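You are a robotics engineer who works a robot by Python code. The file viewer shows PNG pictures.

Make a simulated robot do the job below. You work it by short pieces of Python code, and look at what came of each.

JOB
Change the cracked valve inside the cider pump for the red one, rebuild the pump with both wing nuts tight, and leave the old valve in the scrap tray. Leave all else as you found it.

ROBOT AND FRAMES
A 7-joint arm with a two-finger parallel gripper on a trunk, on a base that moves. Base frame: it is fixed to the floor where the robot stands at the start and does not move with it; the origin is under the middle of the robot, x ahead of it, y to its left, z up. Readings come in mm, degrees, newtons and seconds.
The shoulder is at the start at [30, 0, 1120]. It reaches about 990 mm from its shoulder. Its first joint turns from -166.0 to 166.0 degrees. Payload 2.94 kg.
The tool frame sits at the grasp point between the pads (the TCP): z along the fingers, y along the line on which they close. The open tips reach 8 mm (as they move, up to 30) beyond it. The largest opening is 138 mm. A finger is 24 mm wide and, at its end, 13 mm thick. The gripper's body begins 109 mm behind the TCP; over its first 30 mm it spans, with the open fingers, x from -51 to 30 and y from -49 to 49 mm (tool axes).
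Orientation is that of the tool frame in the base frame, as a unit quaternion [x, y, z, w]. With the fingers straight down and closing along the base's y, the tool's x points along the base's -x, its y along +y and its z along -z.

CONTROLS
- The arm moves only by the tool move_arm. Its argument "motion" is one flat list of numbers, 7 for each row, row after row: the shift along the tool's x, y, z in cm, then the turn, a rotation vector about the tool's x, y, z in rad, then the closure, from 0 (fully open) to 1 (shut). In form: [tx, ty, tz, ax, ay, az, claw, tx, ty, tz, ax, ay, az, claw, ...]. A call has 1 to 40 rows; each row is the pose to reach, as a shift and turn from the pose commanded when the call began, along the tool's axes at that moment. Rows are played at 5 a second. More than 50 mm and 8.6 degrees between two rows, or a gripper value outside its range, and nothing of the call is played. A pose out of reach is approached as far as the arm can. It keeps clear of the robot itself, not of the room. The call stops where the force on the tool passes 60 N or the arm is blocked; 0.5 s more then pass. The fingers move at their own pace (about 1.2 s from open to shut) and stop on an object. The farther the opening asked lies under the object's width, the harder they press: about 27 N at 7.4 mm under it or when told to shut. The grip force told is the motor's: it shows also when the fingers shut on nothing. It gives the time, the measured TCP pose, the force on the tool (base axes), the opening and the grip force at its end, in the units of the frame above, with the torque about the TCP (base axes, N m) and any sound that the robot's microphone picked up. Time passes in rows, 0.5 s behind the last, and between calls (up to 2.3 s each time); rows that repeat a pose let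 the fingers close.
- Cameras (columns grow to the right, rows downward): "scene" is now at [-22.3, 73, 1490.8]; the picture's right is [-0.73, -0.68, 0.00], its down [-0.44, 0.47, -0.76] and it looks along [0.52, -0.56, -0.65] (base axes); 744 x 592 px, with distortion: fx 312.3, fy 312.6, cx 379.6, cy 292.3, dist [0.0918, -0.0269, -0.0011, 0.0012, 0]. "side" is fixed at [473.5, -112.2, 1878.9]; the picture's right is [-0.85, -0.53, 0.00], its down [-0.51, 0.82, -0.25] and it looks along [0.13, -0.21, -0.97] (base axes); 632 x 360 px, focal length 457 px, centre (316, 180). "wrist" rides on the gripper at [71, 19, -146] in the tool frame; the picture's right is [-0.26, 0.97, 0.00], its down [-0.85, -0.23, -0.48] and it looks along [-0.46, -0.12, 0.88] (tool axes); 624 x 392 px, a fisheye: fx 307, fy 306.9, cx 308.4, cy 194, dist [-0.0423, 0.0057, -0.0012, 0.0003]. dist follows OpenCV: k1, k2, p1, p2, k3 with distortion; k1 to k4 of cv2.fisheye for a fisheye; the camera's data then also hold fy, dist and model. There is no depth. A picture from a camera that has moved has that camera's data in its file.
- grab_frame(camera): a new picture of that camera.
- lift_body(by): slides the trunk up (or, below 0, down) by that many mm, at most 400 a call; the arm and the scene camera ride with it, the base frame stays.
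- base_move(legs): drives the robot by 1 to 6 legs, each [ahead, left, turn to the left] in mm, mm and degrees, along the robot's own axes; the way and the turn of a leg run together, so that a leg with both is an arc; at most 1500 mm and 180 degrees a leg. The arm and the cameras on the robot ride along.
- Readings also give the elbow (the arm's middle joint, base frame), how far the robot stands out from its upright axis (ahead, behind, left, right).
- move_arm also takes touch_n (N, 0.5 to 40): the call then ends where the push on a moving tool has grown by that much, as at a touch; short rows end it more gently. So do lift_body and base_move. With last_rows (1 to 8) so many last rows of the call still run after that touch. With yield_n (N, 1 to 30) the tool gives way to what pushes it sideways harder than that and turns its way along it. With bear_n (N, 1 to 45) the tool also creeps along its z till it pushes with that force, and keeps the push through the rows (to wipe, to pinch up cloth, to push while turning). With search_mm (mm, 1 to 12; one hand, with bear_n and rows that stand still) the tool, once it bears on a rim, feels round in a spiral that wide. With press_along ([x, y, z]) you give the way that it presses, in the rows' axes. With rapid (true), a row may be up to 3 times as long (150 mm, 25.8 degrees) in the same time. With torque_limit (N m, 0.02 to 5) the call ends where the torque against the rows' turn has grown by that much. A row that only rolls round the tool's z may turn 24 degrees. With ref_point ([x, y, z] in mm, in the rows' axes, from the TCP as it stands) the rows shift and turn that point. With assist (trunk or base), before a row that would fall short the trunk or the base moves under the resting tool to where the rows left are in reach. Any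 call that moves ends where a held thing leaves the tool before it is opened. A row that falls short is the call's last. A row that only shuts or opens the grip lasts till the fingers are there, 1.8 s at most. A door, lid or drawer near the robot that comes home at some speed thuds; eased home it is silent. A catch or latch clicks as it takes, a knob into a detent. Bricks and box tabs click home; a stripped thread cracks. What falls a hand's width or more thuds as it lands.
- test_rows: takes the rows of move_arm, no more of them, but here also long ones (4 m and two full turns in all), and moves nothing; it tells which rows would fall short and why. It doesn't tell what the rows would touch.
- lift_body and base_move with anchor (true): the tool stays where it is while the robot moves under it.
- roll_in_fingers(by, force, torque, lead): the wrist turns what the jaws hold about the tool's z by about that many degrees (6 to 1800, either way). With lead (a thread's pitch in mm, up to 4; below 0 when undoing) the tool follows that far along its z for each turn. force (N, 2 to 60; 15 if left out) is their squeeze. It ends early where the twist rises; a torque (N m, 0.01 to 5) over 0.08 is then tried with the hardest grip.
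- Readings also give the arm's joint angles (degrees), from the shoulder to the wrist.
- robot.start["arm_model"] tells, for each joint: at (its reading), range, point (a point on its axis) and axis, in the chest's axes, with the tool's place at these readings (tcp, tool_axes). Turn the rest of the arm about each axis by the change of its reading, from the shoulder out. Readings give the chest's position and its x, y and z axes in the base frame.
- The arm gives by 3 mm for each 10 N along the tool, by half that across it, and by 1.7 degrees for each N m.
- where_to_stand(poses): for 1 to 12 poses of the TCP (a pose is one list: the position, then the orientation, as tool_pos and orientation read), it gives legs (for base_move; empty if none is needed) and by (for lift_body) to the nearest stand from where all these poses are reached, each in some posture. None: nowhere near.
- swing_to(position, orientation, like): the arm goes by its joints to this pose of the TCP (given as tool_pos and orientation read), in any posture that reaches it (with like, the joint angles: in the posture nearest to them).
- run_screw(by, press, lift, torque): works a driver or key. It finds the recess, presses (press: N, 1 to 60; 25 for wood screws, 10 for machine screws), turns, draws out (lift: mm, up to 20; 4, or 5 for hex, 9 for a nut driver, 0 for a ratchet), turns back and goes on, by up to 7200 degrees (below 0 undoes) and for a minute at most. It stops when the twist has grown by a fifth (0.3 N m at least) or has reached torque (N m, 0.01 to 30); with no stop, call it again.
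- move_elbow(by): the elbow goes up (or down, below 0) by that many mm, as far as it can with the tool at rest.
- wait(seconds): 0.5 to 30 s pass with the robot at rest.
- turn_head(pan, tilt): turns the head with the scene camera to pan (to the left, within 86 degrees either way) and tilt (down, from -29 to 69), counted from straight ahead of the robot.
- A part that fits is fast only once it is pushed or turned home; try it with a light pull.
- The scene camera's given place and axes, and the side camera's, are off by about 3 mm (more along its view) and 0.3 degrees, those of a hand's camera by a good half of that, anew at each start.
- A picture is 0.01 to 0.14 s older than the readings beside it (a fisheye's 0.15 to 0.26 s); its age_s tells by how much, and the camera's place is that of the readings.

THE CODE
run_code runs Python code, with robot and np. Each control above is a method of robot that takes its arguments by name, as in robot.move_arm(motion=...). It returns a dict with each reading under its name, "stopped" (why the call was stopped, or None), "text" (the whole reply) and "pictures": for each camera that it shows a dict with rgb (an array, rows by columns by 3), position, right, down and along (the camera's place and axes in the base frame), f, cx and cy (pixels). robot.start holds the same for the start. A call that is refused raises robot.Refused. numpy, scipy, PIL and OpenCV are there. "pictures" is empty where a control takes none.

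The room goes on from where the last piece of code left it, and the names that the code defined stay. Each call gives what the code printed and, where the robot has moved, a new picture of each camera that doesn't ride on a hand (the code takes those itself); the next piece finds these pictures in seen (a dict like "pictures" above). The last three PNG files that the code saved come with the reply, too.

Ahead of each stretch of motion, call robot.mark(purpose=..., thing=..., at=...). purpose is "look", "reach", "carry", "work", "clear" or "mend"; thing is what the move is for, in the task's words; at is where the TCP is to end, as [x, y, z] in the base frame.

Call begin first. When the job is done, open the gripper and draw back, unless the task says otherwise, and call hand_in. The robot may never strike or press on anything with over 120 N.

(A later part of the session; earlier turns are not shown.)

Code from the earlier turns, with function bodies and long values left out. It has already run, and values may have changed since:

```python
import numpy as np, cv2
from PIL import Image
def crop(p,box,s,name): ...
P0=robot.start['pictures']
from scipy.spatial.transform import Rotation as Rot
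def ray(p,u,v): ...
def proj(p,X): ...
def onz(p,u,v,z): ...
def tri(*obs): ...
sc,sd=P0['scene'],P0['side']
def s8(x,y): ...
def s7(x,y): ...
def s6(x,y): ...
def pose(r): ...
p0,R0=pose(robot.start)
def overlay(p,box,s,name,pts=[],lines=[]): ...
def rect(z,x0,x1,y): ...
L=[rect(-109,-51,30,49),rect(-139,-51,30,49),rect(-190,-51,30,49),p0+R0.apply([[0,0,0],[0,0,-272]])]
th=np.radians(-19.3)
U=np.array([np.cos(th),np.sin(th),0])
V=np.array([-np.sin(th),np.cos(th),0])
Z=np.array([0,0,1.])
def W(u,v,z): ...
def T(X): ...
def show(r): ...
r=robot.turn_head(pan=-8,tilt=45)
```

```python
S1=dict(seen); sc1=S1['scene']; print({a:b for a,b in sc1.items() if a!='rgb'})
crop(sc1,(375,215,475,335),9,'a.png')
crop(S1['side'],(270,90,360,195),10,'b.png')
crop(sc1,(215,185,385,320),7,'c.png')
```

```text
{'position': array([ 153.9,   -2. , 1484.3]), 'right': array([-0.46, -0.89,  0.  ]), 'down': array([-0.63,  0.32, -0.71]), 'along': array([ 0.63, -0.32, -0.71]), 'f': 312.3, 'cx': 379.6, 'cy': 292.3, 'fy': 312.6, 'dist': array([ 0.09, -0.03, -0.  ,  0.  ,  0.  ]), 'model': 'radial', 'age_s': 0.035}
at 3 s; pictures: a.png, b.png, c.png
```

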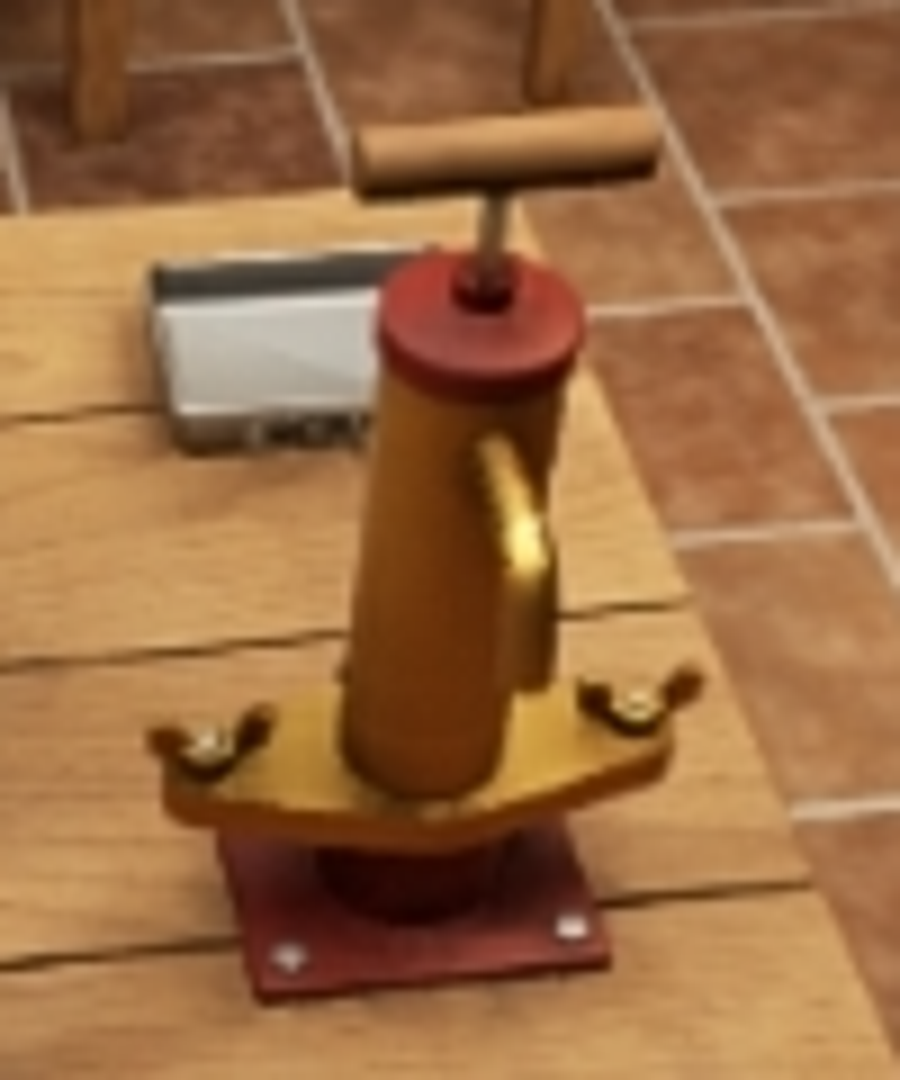

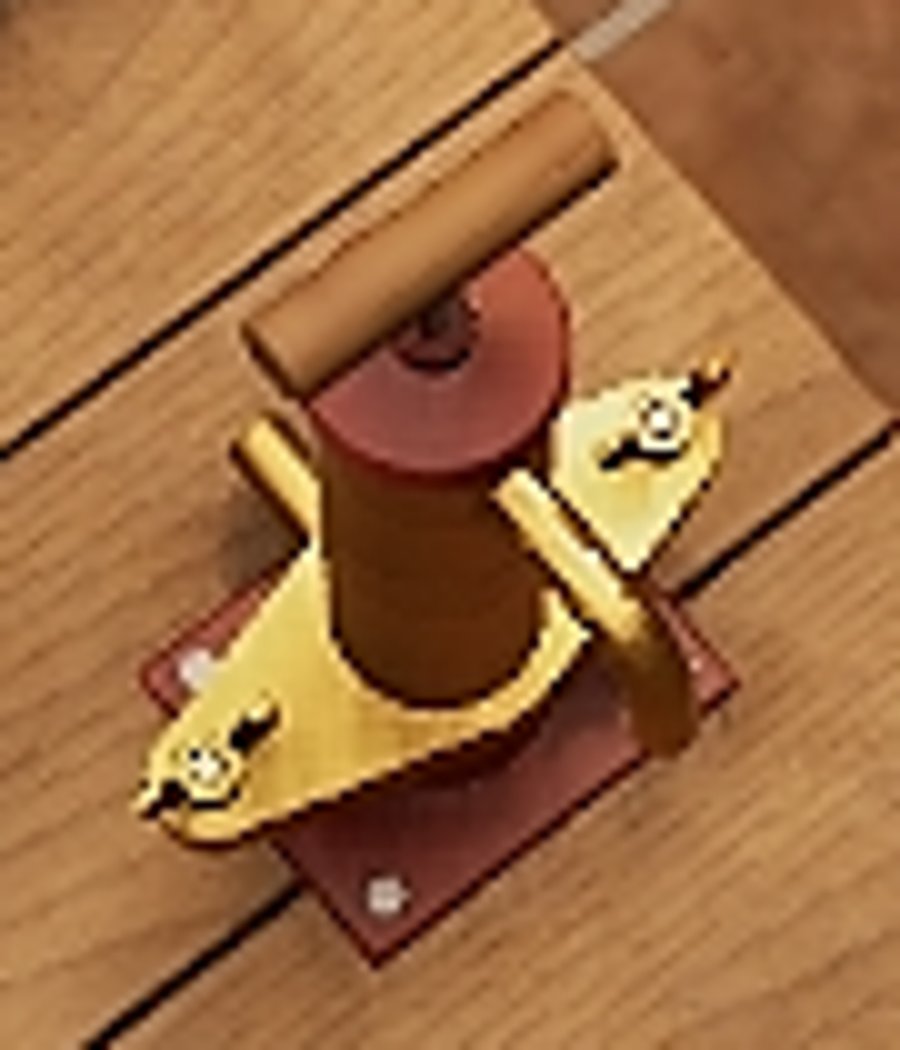

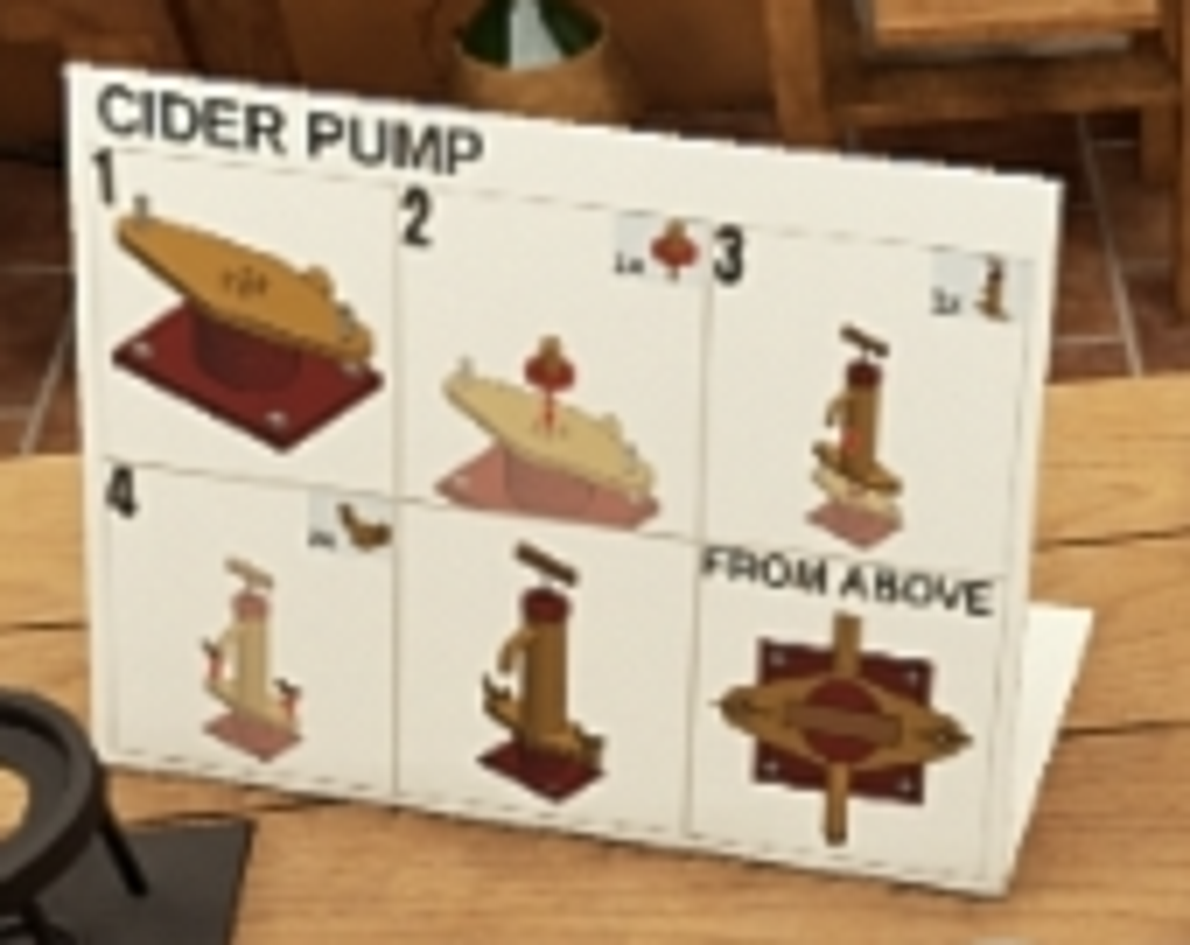

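```python
def a9(x,y): return (sc1,375+x/9-.5,215+y/9-.5)
def b10(x,y): return (sd,270+x/10-.5,90+y/10-.5)
for n,a,b in [('nutL',(207,745),(206,765)),('nutR',(637,704),(661,420)),('wL out',(160,737),(150,797)),('wL in',(262,714),(265,715)),('wR in',(590,690),(610,458)),('wR out',(690,678),(715,370)),
  ('cap',(482,312),(437,350)),('hL',(358,160),(272,360)),('hR',(660,140),(595,125)),('spout bend',(528,550),(628,622)),('spout end',(530,680),(668,738)),('bolt',(289,957),(385,895)),('plate c',(260,993),(377,963)),('plate c2',(610,955),(738,682))]:
    X,e=tri(a9(*a),b10(*b)); print(n,T(X),e)
def c7(x,y): return (sc1,215+x/7-.5,185+y/7-.5)
print('card br',T(tri(c7(1005,893),(sd,250,197))[0]),'tr',T(tri(c7(1062,183),(sd,210.5,101.5))[0]),'rear',T(tri(c7(1093,610),(sd,228.5,130))[0]))
AM=robot.start['arm_model']
q_at=np.array(AM['at']);PT=np.array(AM['point']);AX=np.array(AM['axis']);AX/=np.linalg.norm(AX,axis=1)[:,None];RNG=np.array(AM['range'])
R_at=Rot.from_matrix(np.array(AM['tool_axes']).T)
def fk(q,st):
    Rc=np.array(st['chest axes']).T; pc=np.array(st['chest position'])
    R=np.eye(3);t=np.zeros(3);pts=[]
    for i in range(7):
        pts.append(R@PT[i]+t)
        Ri=Rot.from_rotvec(AX[i]*np.radians(q[i]-q_at[i])).as_matrix()
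        t=R@(PT[i]-Ri@PT[i])+t;R=R@Ri
    return pc+Rc@(R@np.array(AM['tcp'])+t),Rot.from_matrix(Rc@R@R_at.as_matrix()),[pc+Rc@x for x in pts]
from scipy.optimize import least_squares
def ik(p,R,q0,st,w=0.02):
    def f(q):
        a,b,_=fk(q,st); return np.r_[a-p,(b*R.inv()).as_rotvec()*300,w*(q-q0)]
    s=least_squares(f,np.clip(q0,RNG[:,0]+.01,RNG[:,1]-.01),bounds=(RNG[:,0],RNG[:,1]))
    return s.x,np.linalg.norm(s.fun[:6])
last=r
print(fk(r['joint angles'],r)[0],r['tool_pos'])
# tool orientation: az = table-frame azimuth of tool x (deg, 0=+u, 90=+v), fingers down; then hand leaned by tilt toward azimuth taz
def ori(az,tilt=0,taz=0):
    x=np.cos(np.radians(az))*U+np.sin(np.radians(az))*V; z=-Z; y=np.cross(z,x)
    R=Rot.from_matrix(np.stack([x,y,z],1))
    d=np.cos(np.radians(taz))*U+np.sin(np.radians(taz))*V
    return Rot.from_rotvec(np.cross(Z,d)*np.radians(tilt))*R
for name,c,taz,azs in [('L',W(756,-89,875),90,[180,135,90,45,0,-20]),('R',W(756,-227,875),-90,[180,225,270,315,360])]:
    q=np.array([10,40,0,70,0,70,0.])
    for az in azs:
        q,e=ik(c,ori(az,9,taz),q,r); print(name,az,q.round(0),round(e,1))
```

```text
nutL [757.95 -89.41 840.1 ] [1.5, 1.5]
nutR [ 757.59 -229.4   839.5 ] [0.8, 0.8]
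wL out [758.66 -73.9  845.2 ] [1.2, 1.2]
wL in [ 755.   -105.81  854.8 ] [1.4, 1.4]
wR in [ 754.66 -211.03  851.3 ] [0.4, 0.4]
wR out [ 756.5  -244.72  850.2 ] [0.7, 0.7]
cap [ 753.8  -158.36 1006.9 ] [0.7, 0.7]
hL [ 755.84 -119.71 1059.1 ] [0.9, 0.9]
hR [ 755.16 -200.05 1057.6 ] [0.2, 0.2]
spout bend [ 692.28 -159.67  972.9 ] [0.8, 0.8]
spout end [ 673.85 -158.17  941.6 ] [0.3, 0.3]
bolt [ 720.18 -112.28  776.1 ] [1.4, 1.4]
plate c [ 708.14 -100.28  774.3 ] [1.2, 1.2]
plate c2 [ 708.32 -216.67  774.4 ] [1.6, 1.6]
card br [773.87  26.99 776.1 ] tr [ 912.81  -21.83 1032.9 ] rear [948.13 -33.41 779.7 ]
[  90.32 -568.19 1036.61] [90.5, -568.2, 1036.3]
L 180 [-4. 47. -3. 82. -9. 51.  8.] 0.0
L 135 [-11.  48. -13.  82.   1.  51.  47.] 0.0
L 90 [-18.  50. -24.  82.  11.  52.  85.] 0.0
L 45 [-24.  52. -34.  82.  22.  53. 123.] 0.0
L 0 [-29.  56. -43.  82.  31.  56. 162.] 0.0
L -20 [-37.  65. -60.  82.  50.  63. 172.] 0.0
R 180 [ 23.  52.   7.  73.   4.  58. -20.] 0.0
R 225 [ 28.  53.  17.  73.  -6.  58. -60.] 0.0
R 270 [ 34.  55.  27.  73. -15.  59. -99.] 0.0
R 315 [  39.   57.   36.   73.  -24.   61. -139.] 0.0
R 360 [  48.   67.   58.   73.  -47.   68. -172.] 0.0
at 3 s; pictures: none, as the robot has not moved
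```

```python
from scipy.interpolate import CubicSpline, PchipInterpolator
from scipy.spatial.transform import RotationSpline, Slerp
state={'claw':0.0}
def cl(w): return float(np.clip(1-w/138.,0,1))
def rows_from(poses,base=None):
    p,R=base if base is not None else pose(last)
    out=[]
    for P,Q,c in poses:
        out+=[*(R.inv().apply(P-p)/10),*(R.inv()*Q).as_rotvec(),float(c)]
    return [float(x) for x in out]
def path(wps,vmax=40,wmax=7.5,nmin=2,start=None,ease=True):
    # smooth path through waypoints (pos,Rot,claw) -> list of row poses
    p,R=start[:2] if start is not None else pose(last)
    c0=start[2] if start is not None else state['claw']
    Ps=np.array([p]+[w[0] for w in wps]);Rs=Rot.concatenate([R]+[w[1] for w in wps]);Cs=np.array([c0]+[w[2] for w in wps])
    d=[max(np.linalg.norm(Ps[i+1]-Ps[i])/vmax,np.degrees((Rs[i].inv()*Rs[i+1]).magnitude())/wmax,.3) for i in range(len(wps))]
    s=np.r_[0,np.cumsum(d)]
    fp=PchipInterpolator(s,T(Ps));fr=Slerp(s,Rs)
    n=max(nmin,int(np.ceil(s[-1])))
    while True:
        t=np.arange(0,n+1)/n
        if ease and n>2:
            a=min(.3,2./n); vv=np.minimum(1,np.minimum((np.arange(n)+.5)/n/a,(1-(np.arange(n)+.5)/n)/a)*.7+.3); t=np.r_[0,np.cumsum(vv)]/vv.sum()
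        ss=np.clip(t*s[-1],0,s[-1]);P=np.array([W(*x) for x in fp(ss)]);Q=fr(ss)
        if np.linalg.norm(np.diff(P,axis=0),axis=1).max()<=min(48,vmax*1.2) and np.degrees((Q[:-1].inv()*Q[1:]).magnitude()).max()<=max(8.3,wmax*1.1): break
        n+=1
    return [(P[i],Q[i],np.interp(ss[i],s,Cs)) for i in range(1,n+1)]
LOG=[]
def run(poses,base=None,quiet=False,**kw):
    global last
    r=robot.move_arm(motion=rows_from(poses,base),**kw); last=r; state['claw']=poses[-1][2]; LOG.append({k:v for k,v in r.items() if k!='pictures'})
    if not quiet: rep(r)
    return r
def rep(r):
    extra={k:v for k,v in r.items() if k not in robot.start and k!='pictures'}
    p,R=pose(r); x=T(R.apply([1,0,0])); z=T(R.apply([0,0,1]))
    print('t',r['time_s'],'stop',r['stopped'],'T',T(p).round(1),'az %.1f'%np.degrees(np.arctan2(x[1],x[0])),'z',z.round(3),'F',T(r['contact_force']).round(1),'M',T(r['torque']).round(2),'w',r['gripper_width'],'g',r['grasp_force'],'q',np.round(r['joint angles']),extra if extra else '')
def test(poses): print(robot.test_rows(motion=rows_from(poses))['text'])
PIC={}
def wrist(name,s=2,box=None,file='w.png'):
    r=robot.grab_frame(camera='wrist'); p=r['pictures']['wrist']; p['tool']=pose(last); p['w']=last['gripper_width']; PIC[name]=p
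    crop(p,box or (0,0,624,392),s,file); return p
ps=path([(W(480,-290,1030),ori(150,3,90),cl(90)),(W(620,-80,1000),ori(110,7,90),cl(45)),(W(745,-62,935),ori(90,9,90),cl(26))])
print(len(ps)); test(ps)
```

```text
18
every row is in reach
at 3 s; pictures: scene, side
```

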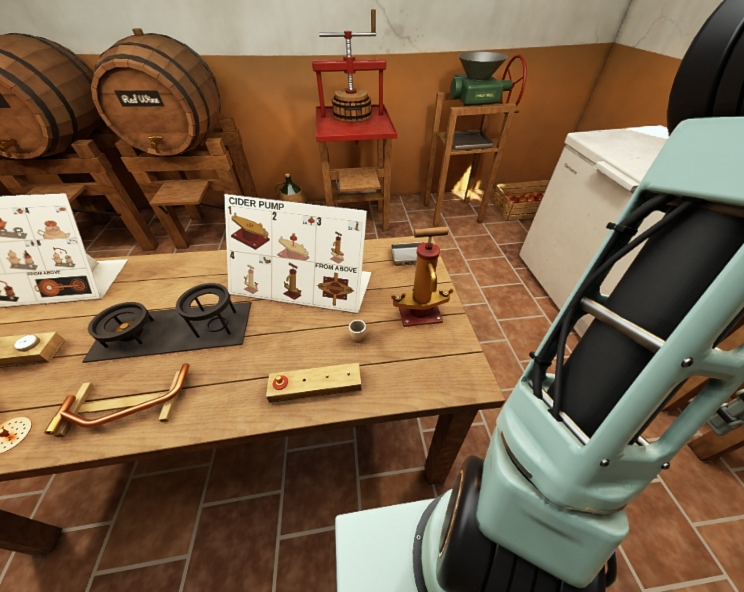

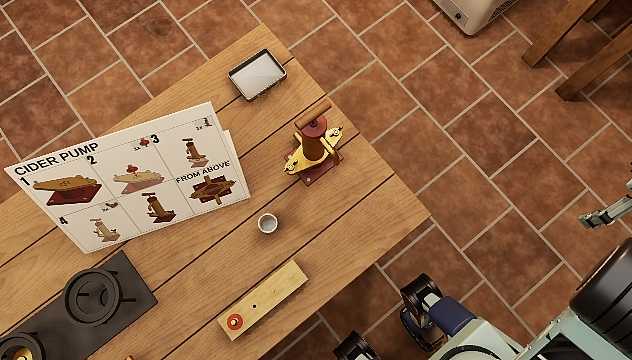

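```python
robot.mark(purpose='reach',thing='left wing nut',at=W(757,-85,872).tolist())
r=run(ps); print(r['text']); print(list(r['pictures']))
p=wrist('L0')
crop(p,(230,70,400,240),6,'a.png')
```

```text
t 7.2 stop None T [741.7 -62.  934.3] az 90.1 z [-0.01 -0.15 -0.99] F [-0.2 -1.  -0.3] M [ 0.04 -0.01  0.01] w 25.8 g 0.2 q [-32.  48. -43.  83.  26.  60.  77.] {"joints allow a turn about the tool's z of": [110.0, -300.0]}
time_s: 7.2
tool_pos: [679.5, -303.6, 934.3]
orientation: [0.813, 0.577, -0.064, 0.042]
contact_force: [-0.5, -0.9, -0.3]
torque: [0.04, -0.02, 0.01]
gripper_width: 25.8
grasp_force: 0.2
joint angles: [-32.4, 48.5, -43.3, 83.2, 25.7, 60.3, 76.9]
elbow: [426.2, -86.2, 1339.4]
joints allow a turn about the tool's z of: [110.0, -300.0]
trunk travel left (down, up): [-340.0, 113.0]
robot x, y, heading: [111.8, -116.4, -19.2]
stands out: [645.0, 283.0, 283.0, 283.0]
chest position: [113.3, -118.9, 1121.6]
chest axes: [[0.9442, -0.3292, 0.0001], [0.3292, 0.9442, 0.0002], [-0.0002, -0.0002, 1.0]]
head pan, tilt: [-8.0, 44.9]
[]
at 7 s; pictures: scene, side, w.png, a.png
```

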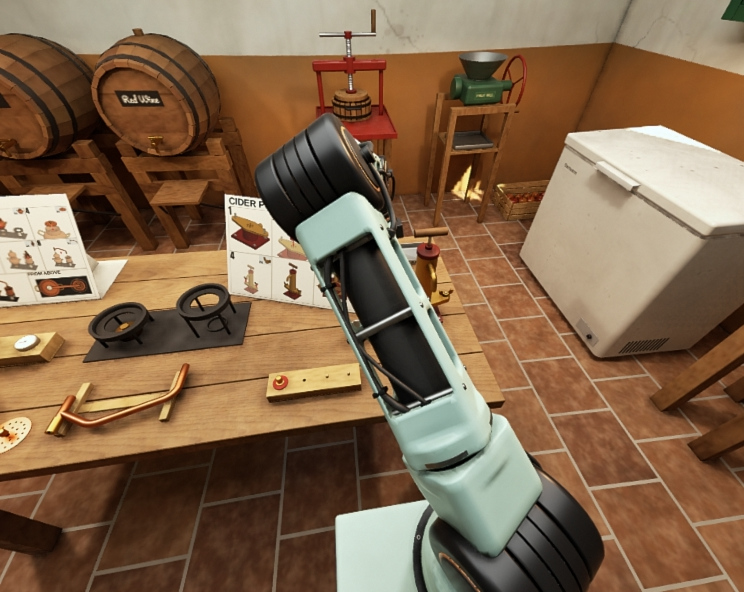

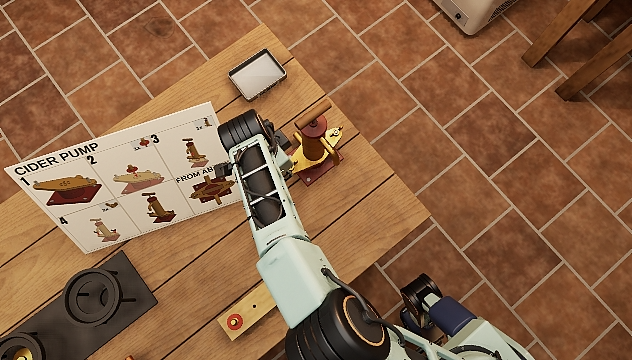

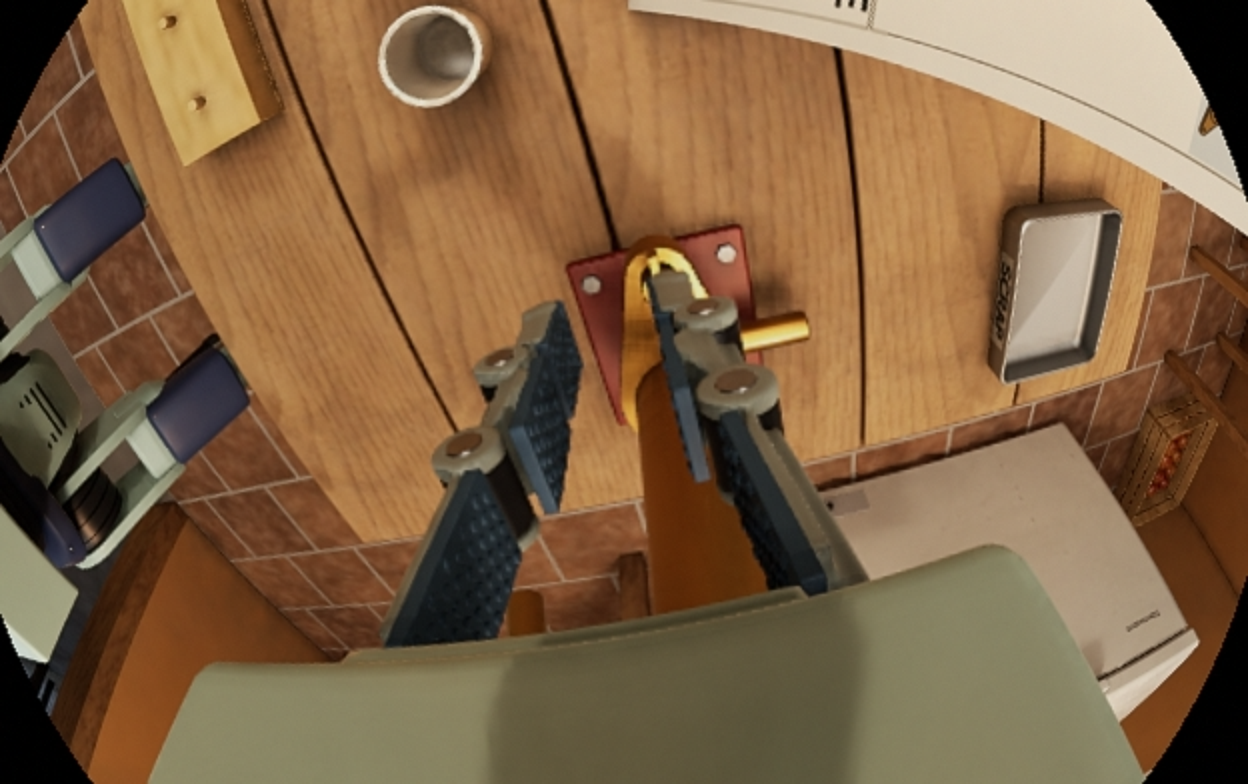

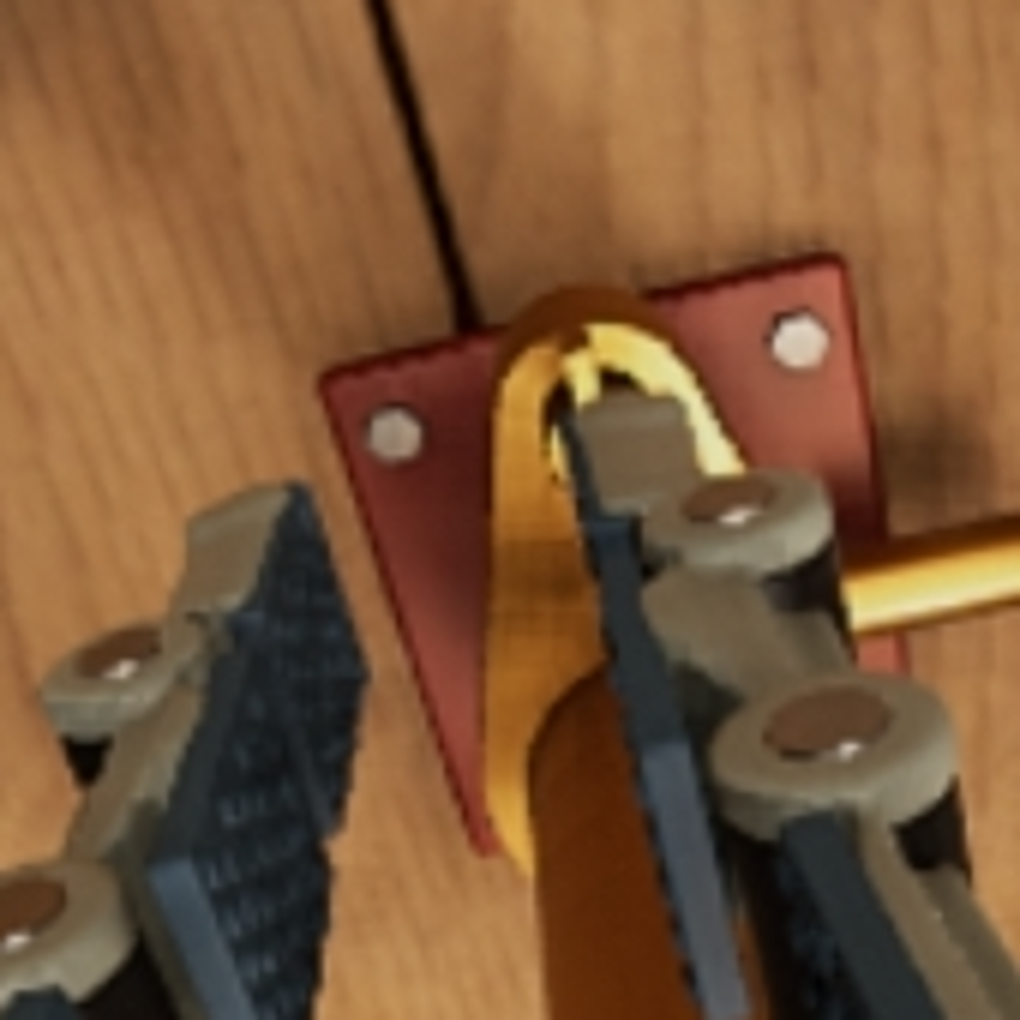

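```python
g=robot.grab_frame(camera='wrist'); print(g.keys()); print(g['text'])
def px(p,box,s): return lambda x,y:(p,box[0]+x/s-.5,box[1]+y/s-.5)
def toolray(p,u,v):
    o,d=ray(p,u,v);P,R=p['tool'];return R.inv().apply(o-P),R.inv().apply(d)
def tool_on(p,u,v,ax,val):
    o,d=toolray(p,u,v);return o+d*(val-o[ax])/d[ax]
k=px(p,(230,70),6)
print('cam in tool',toolray(p,300,200)[0])
for n,q in [('L tip +x',(297,484)),('L tip -x',(366,680)),('L pad end +x',(178,868))]: print(n,tool_on(*k(*q),1,-12.9),tool_on(*k(*q),0,12 if '+x' in n else -12))
for n,q in [('R tip +x',(562,405)),('R tip outer',(680,400))]: print(n,tool_on(*k(*q),0,12))
print('bolt',T(tri(k(393,435),a9(289,957),b10(385,895))[0]),tri(k(393,435),a9(289,957),b10(385,895))[1])
print('plate c',T(tri(k(318,380),a9(260,993),b10(377,963))[0]))
print('bolts',T(onz(*k(393,435),776)),T(onz(*k(797,342),776)))
k2=px(p,(0,0),2)
print('pegs',T(onz(*k2(167,22),805)),T(onz(*k2(196,103),805)))
overlay(p,(230,70,400,240),6,'a.png',[W(757,-89,840),W(757,-72,852),W(757,-106,852)])
```

```text
dict_keys(['stopped', 'text', 'taken', 'pictures'])
taken
cam in tool [  70.77   19.26 -145.11]
L tip +x [ 16.26 -12.9   20.12] [ 12.   -15.41  33.04]
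L tip -x [ -6.55 -12.9   22.16] [-12.   -15.17  33.94]
L pad end +x [ 19.27 -12.9  -53.13] [ 12.   -17.44 -40.14]
R tip +x [12.   12.92 36.39]
R tip outer [12.   24.67 28.87]
bolt [ 719.42 -112.23  777.9 ] [0.6, 1.7, 1.2]
plate c [ 708.75 -100.5   773.4 ]
bolts [ 718.98 -113.81  776.  ] [ 792.24 -114.9   776.  ]
pegs [569.24 111.19 805.  ] [568.59  62.3  805.  ]
at 7 s; pictures: a.png
```

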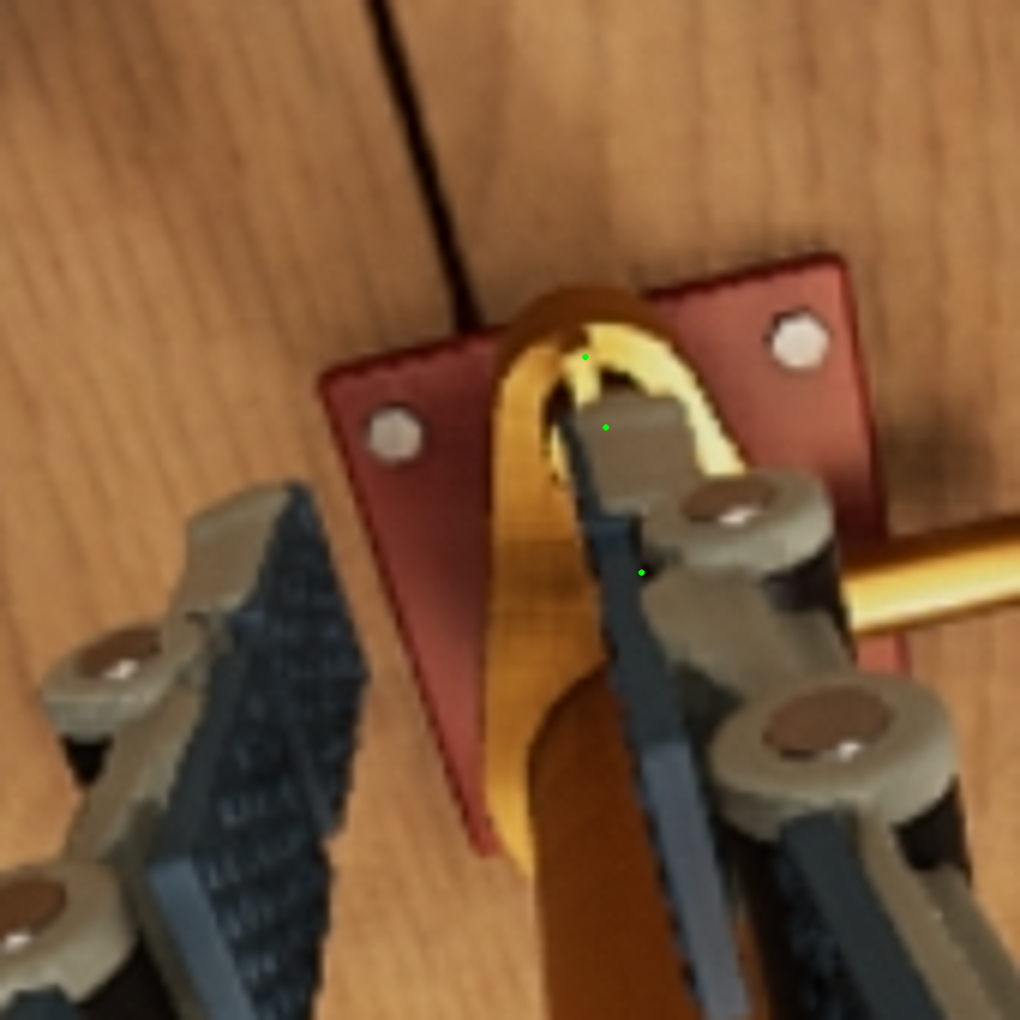

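```python
def camR(p):
    M=np.stack([p['right'],p['down'],p['along']],1); return Rot.from_matrix(M)
w0=P0['wrist']; CT=R0.inv().apply(w0['position']-p0); CR=R0.inv()*camR(w0)
print(CT,CR.as_matrix().T)
def tool_of(p):
    R=camR(p)*CR.inv(); return p['position']-R.apply(CT),R
def wrist(name,s=2,box=None,file='w.png'):
    p=robot.grab_frame(camera='wrist')['pictures']['wrist']; p['tool']=tool_of(p); p['w']=last['gripper_width']; PIC[name]=p
    if file: crop(p,box or (0,0,624,392),s,file)
    return p
print(T(tool_of(PIC['L0'])[0]),T(pose(last)[0]))
p=wrist('L1'); print(T(p['tool'][0]),T(p['tool'][1].apply([0,0,1])),T(pose(last)[1].apply([0,0,1])))
print(np.abs(p['rgb'].astype(int)-PIC['L0']['rgb']).mean())
pts=[W(558,121,804),W(558,70,804),W(688,35,817),W(720,-112,777),W(792,-112,777),W(774,27,772)]
overlay(p,(0,0,624,392),2,'a.png',pts)
crop(p,(230,70,400,240),6,'b.png')
```

```text
[  70.74   19.86 -144.7 ] [[-0.26  0.97 -0.  ]
 [-0.85 -0.23 -0.48]
 [-0.46 -0.12  0.88]]
[740.88 -62.12 934.91] [741.66 -61.95 934.3 ]
[740.88 -62.12 934.91] [-0.01 -0.15 -0.99] [-0.01 -0.15 -0.99]
5.196021116780045
at 7 s; pictures: w.png, a.png, b.png
```

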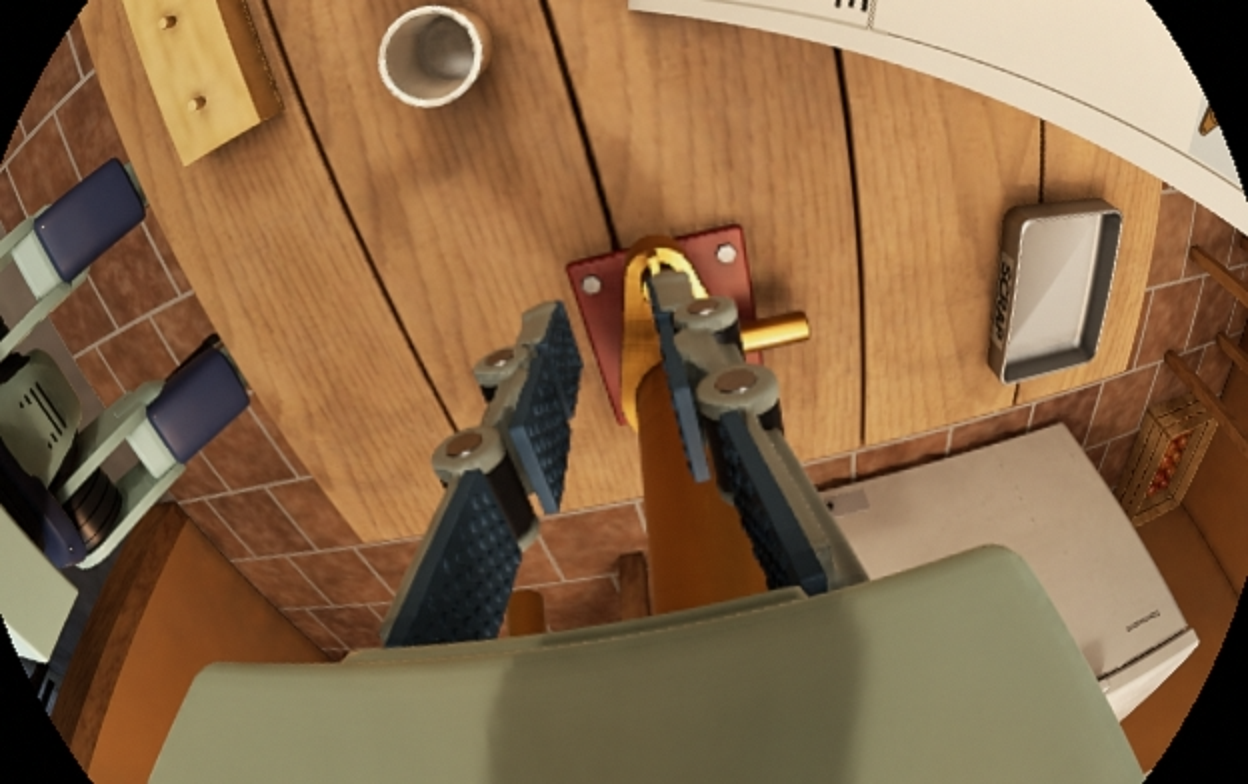

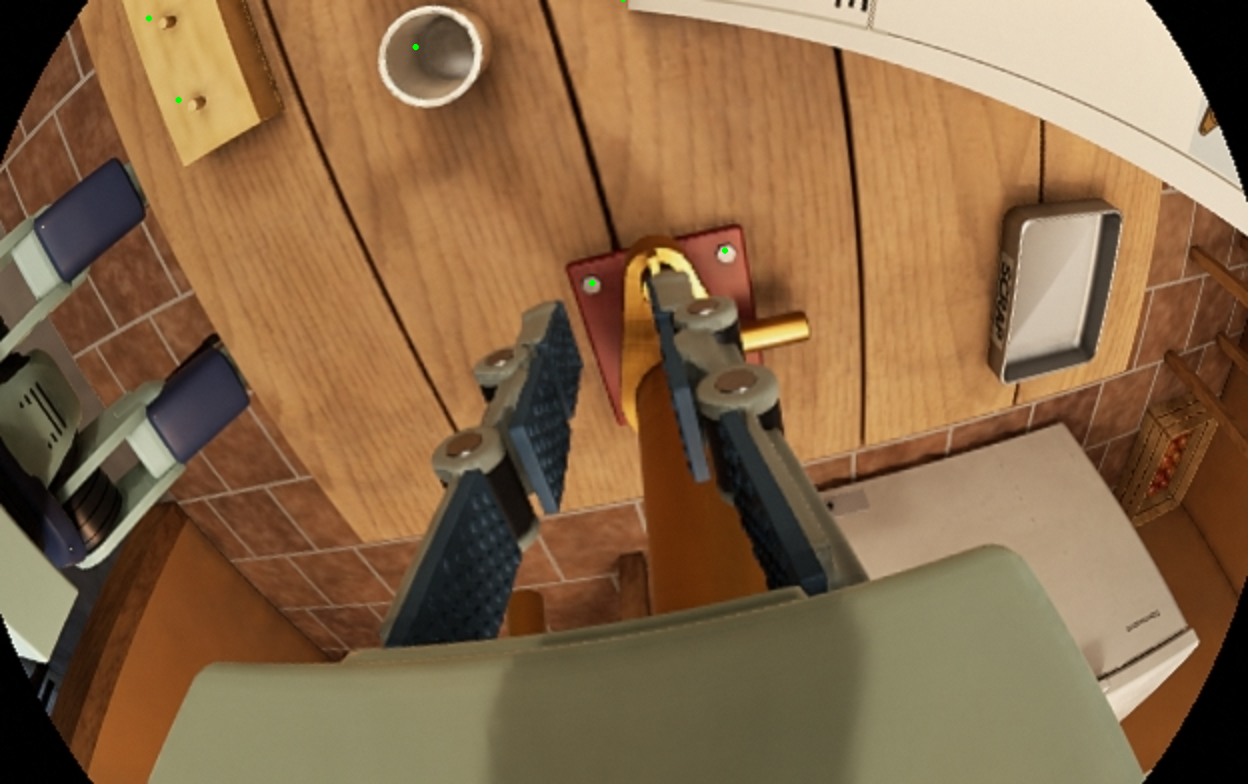

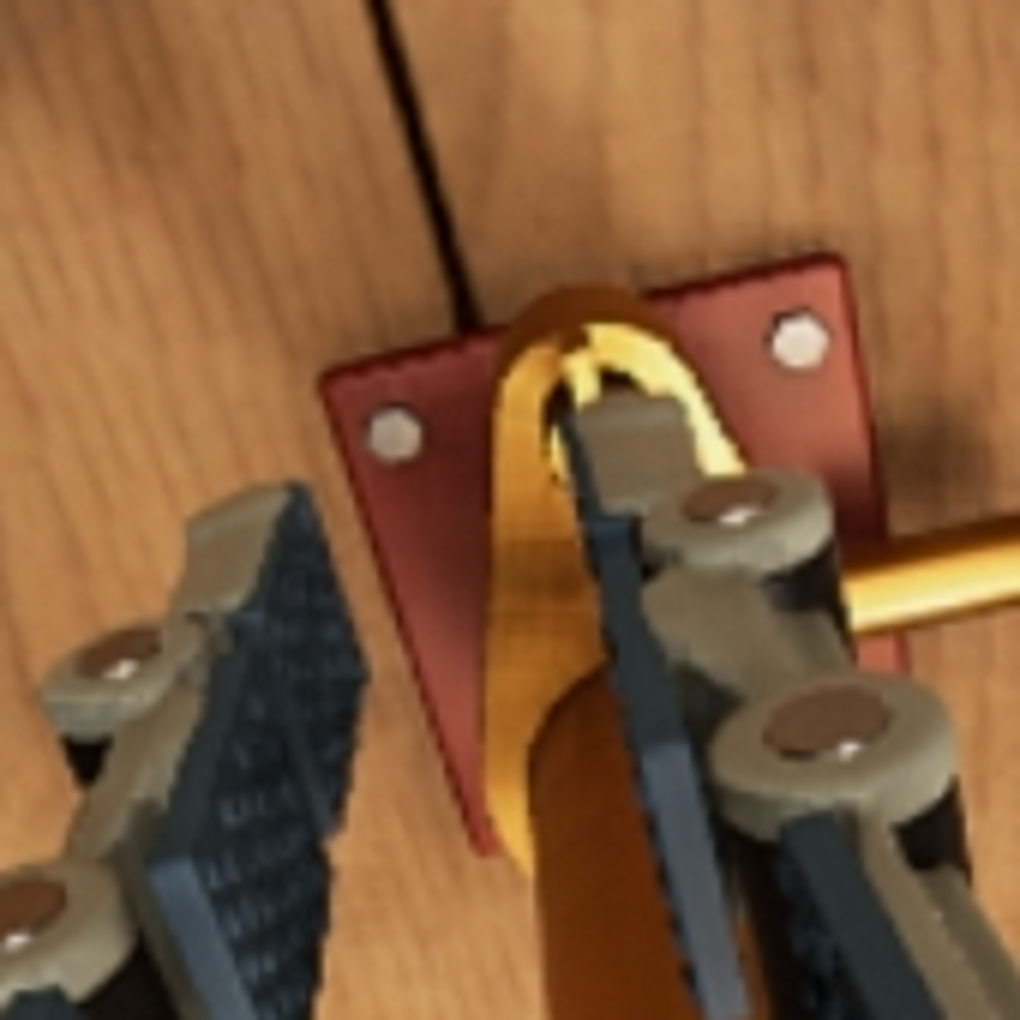

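```python
def ortho(p,z,u0,u1,v0,v1,s):
    # image: up=+u, left=+v
    us=np.arange(u1,u0,-1/s);vs=np.arange(v1,v0,-1/s)
    uu,vv=np.meshgrid(us,vs,indexing='ij')
    X=uu[...,None]*U+vv[...,None]*V+z*Z
    q=proj(p,X.reshape(-1,3)).reshape(*uu.shape,2).astype(np.float32)
    return cv2.remap(p['rgb'],q[...,0],q[...,1],cv2.INTER_CUBIC)
ims=[ortho(x,768,450,1100,-320,180,1) for x in (sd,sc1,PIC['L1'])]
Image.fromarray(np.hstack(ims)).save('a.png')
crop(sc1,(255,310,385,410),8,'b.png')
crop(PIC['L1'],(50,0,170,100),8,'c.png')
```

```text
at 7 s; pictures: a.png, b.png, c.png
```

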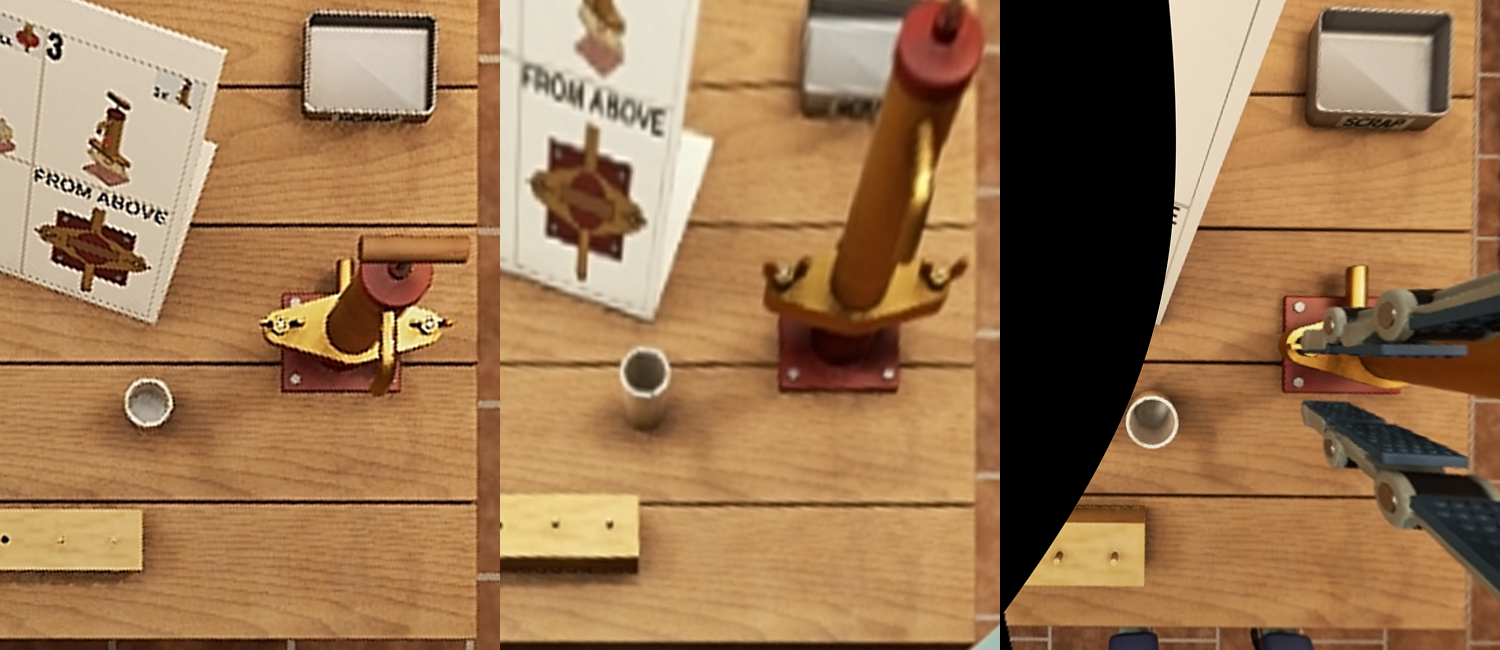

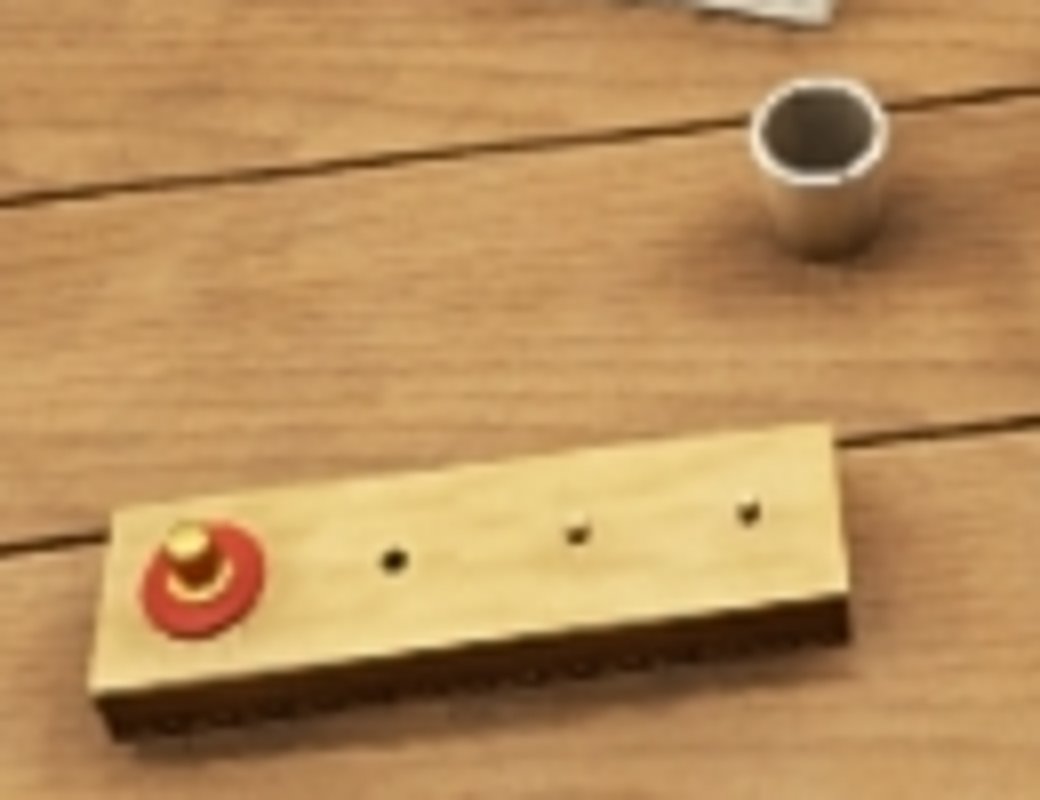

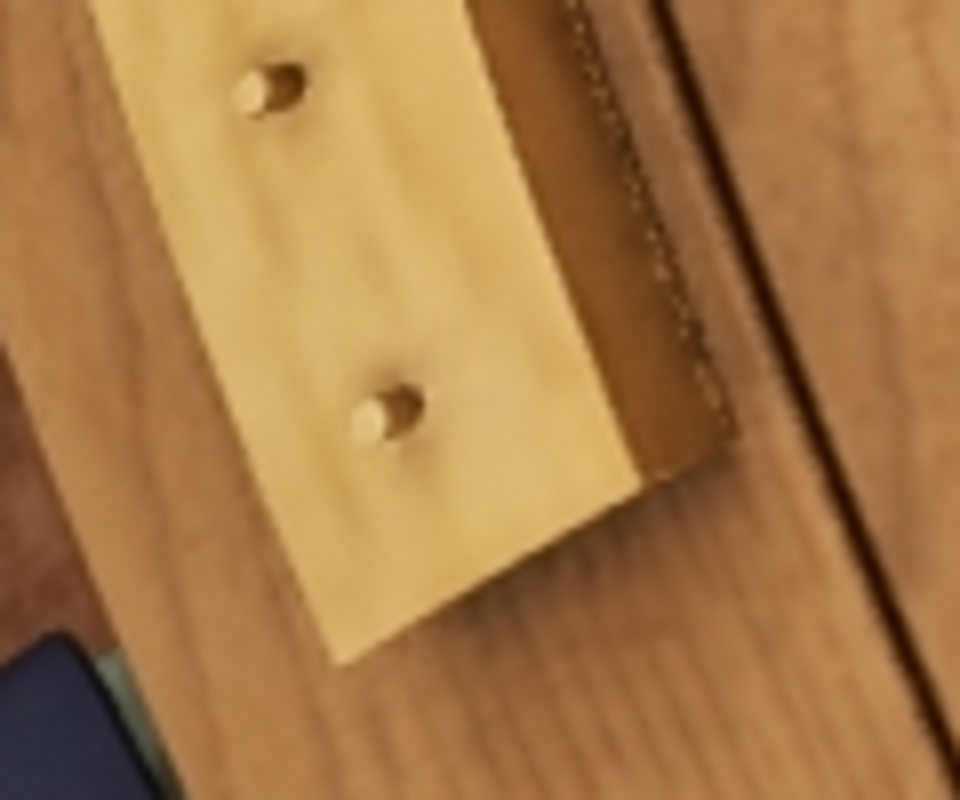

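```python
PIC['sc0']=sc;PIC['sc1']=sc1;PIC['sd']=sd
OBS={}
def add(n,*obs):
    for p,u,v in obs:
        name=[k for k in PIC if PIC[k] is p][0]; OBS.setdefault(n,{})[name]=(u,v)
L1=PIC['L1']; kA=px(L1,(230,70),6); kB=px(L1,(50,0),8); kC=px(L1,(0,0),2); e8=px(sc1,(255,310),8)
add('c1',s8(886,155),s7(648,414),e8(832,424),kB(642,484))
add('c2',s8(936,280),s7(757,552),e8(848,593),kB(338,666))
add('c3',s8(188,572),s7(228,988),e8(90,692))
add('c4',s8(175,420),s7(120,842),e8(113,513))
add('hole',s8(484,377),s7(380,744),e8(394,560))
add('peg1',s8(659,291),s7(514,637),e8(574,518),kB(251,97))
add('peg2',s8(823,230),s7(636,540),e8(749,497),kB(371,422))
add('knob',s8(264,402),s7(234,857),e8(187,541))
add('disc',s8(286,447),s7(245,853),e8(203,578))
add('cup',s7(475,161),e8(818,131),kC(431,56))
add('bolt1',a9(289,957),b10(385,895),kA(393,435))
add('bolt2',b10(197,668),kA(797,342))
add('pc1',a9(260,993),b10(377,963),kA(318,380))
add('pc2',a9(610,955),b10(738,682))
add('pc3',b10(140,676),kA(843,254))
add('nutL',a9(207,745),b10(206,765))
add('nutR',a9(637,704),b10(661,420))
add('cap',a9(482,312),b10(437,350))
add('hL',a9(358,160),b10(272,360));add('hR',a9(660,140),b10(595,125))
add('card',c7(1005,893),(sd,249.5,197),kC(629,8))
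add('tray_fl',s6(232,425),kC(1012,207),a9(168,412))
add('tray_bl',s6(108,268),kC(1120,207),a9(150,265))
add('tray_fr',s6(463,262),kC(1004,382))
add('tray_br',s6(335,108),kC(1096,366))
add('tcorner',(sd,430.5,215),(sc1,505,399.5),kC(361,542))
def grp(n): return 'side' if n=='sd' else 'scene' if n.startswith('sc') else 'wrist'
def corr(p,e):
    R=camR(p);R2=R*Rot.from_rotvec(np.radians(e[3:6]));M=R2.as_matrix();q=dict(p)
    q['position']=p['position']+R.apply(e[:3]);q['right'],q['down'],q['along']=M.T;return q
def BA(verbose=True):
    global ERR,PTS
    names=[n for n in OBS if len(OBS[n])>1];G=['side','scene','wrist']
    X0=np.array([tri(*[(PIC[c],*uv) for c,uv in OBS[n].items()])[0] for n in names])
    sig={'side':[3,3,5,.3,.3,.3],'scene':[3,3,5,.3,.3,.3],'wrist':[1.7,1.7,2.5,.17,.17,.17]}
    cams=sorted({c for n in names for c in OBS[n]})
    def f(x):
        E={g:x[6*i:6*i+6] for i,g in enumerate(G)};X=x[18:].reshape(-1,3);out=[E[g]/sig[g] for g in G]
        for c in cams:
            idx=[i for i,n in enumerate(names) if c in OBS[n]]
            uv=np.array([OBS[names[i]][c] for i in idx])
            out.append(((proj(corr(PIC[c],E[grp(c)]),X[idx])-uv)/0.5).ravel())
        return np.concatenate(out)
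    s=least_squares(f,np.r_[np.zeros(18),X0.ravel()],loss='soft_l1')
    ERR={g:s.x[6*i:6*i+6] for i,g in enumerate(G)};PTS={n:T(s.x[18+3*i:21+3*i]) for i,n in enumerate(names)}
    if verbose:
        print(ERR,'rms px',np.sqrt(np.mean(s.fun[18:]**2))*.5)
        for n in names: print(n,PTS[n].round(1),{c:round(float(np.linalg.norm(proj(C(c),W(*PTS[n]))[0]-uv)),1) for c,uv in OBS[n].items()})
def C(n): return corr(PIC[n],ERR[grp(n)])
BA()
```

```text
{'side': array([ 1.21,  0.17, -2.58, -0.04,  0.13,  0.09]), 'scene': array([ 1.89,  3.28,  4.57, -0.34,  0.26,  0.01]), 'wrist': array([ 0.17, -0.08, -2.42, -0.03,  0.  , -0.1 ])} rms px 0.34055419060701864
c1 [586.1  37.1 784.1] {'sc0': 0.5, 'sd': 0.2, 'sc1': 0.3, 'L1': 0.0}
c2 [526.6  37.4 784.3] {'sc0': 0.2, 'sd': 0.4, 'sc1': 0.1, 'L1': 0.2}
c3 [527.1 256.8 786.1] {'sc0': 0.1, 'sd': 0.0, 'sc1': 0.1}
c4 [585.9 257.3 785.6] {'sc0': 0.2, 'sd': 0.1, 'sc1': 0.1}
hole [557.1 172.5 785. ] {'sc0': 0.1, 'sd': 0.1, 'sc1': 0.1}
peg1 [556.7 116.9 794.3] {'sc0': 0.1, 'sd': 0.3, 'sc1': 0.4, 'L1': 0.1}
peg2 [556.4  64.9 794. ] {'sc0': 0.0, 'sd': 0.6, 'sc1': 0.3, 'L1': 0.1}
knob [556.8 226.9 811.5] {'sc0': 0.2, 'sd': 0.1, 'sc1': 0.2}
disc [557.3 227.6 788.3] {'sc0': 0.1, 'sd': 0.2, 'sc1': 0.1}
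cup [688.6  29.9 802.9] {'sd': 0.2, 'sc1': 0.5, 'L1': 0.2}
bolt1 [ 717.9 -117.5  767.5] {'sc1': 0.6, 'sd': 0.4, 'L1': 0.2}
bolt2 [ 793.3 -115.9  773.2] {'sd': 0.3, 'L1': 0.1}
pc1 [ 707.  -105.4  762.1] {'sc1': 0.1, 'sd': 0.1, 'L1': 0.0}
pc2 [ 707.5 -223.3  760.9] {'sc1': 0.3, 'sd': 0.3}
pc3 [ 805.8 -105.9  761.8] {'sd': 0.4, 'L1': 0.1}
nutL [758.6 -94.8 826.2] {'sc1': 0.1, 'sd': 0.1}
nutR [ 757.9 -236.3  825.8] {'sc1': 0.0, 'sd': 0.0}
cap [ 754.8 -164.2  994.7] {'sc1': 0.0, 'sd': 0.0}
hL [ 757.3 -125.1 1047.2] {'sc1': 0.1, 'sd': 0.1}
hR [ 756.3 -206.3 1045.9] {'sc1': 0.3, 'sd': 0.2}
card [776.4  22.7 759.5] {'sc1': 0.4, 'sd': 1.0, 'L1': 0.1}
tray_fl [ 986.6 -126.8  763. ] {'sd': 0.8, 'L1': 0.3, 'sc1': 2.7}
tray_bl [1073.  -128.1  783. ] {'sd': 0.3, 'L1': 0.4, 'sc1': 0.7}
tray_fr [ 978.1 -250.2  783.7] {'sd': 0.8, 'L1': 0.3}
tray_br [1064.8 -250.6  795.2] {'sd': 0.3, 'L1': 0.2}
tcorner [ 455.8 -298.7  755.8] {'sd': 0.4, 'sc1': 1.4, 'L1': 0.7}
at 7 s; pictures: none, as the robot has not moved
```

```python
TIP=30.
def at_tip(tip,R): return W(*tip)-R.apply([0,0,TIP])
R=ori(90,12,90)
ps=path([(at_tip((757,-93,858),R),R,cl(26))],vmax=22)
r=run(ps)
p=wrist('L2'); print(T(p['tool'][0]),T(at_tip((757,-93,858),R)))
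crop(p,(250,90,370,210),8,'a.png')
```

```text
t 8.7 stop None T [760.2 -86.3 888.8] az 89.9 z [ 0.01 -0.21 -0.98] F [ 0.  -0.4  0.7] M [-0.01  0.04  0.01] w 25.8 g 0.1 q [-30.  55. -42.  81.  26.  56.  77.] {"joints allow a turn about the tool's z of": [110.0, -290.0]}
[758.16 -85.71 890.51] [757.   -86.76 887.34]
at 9 s; pictures: scene, side, w.png, a.png
```

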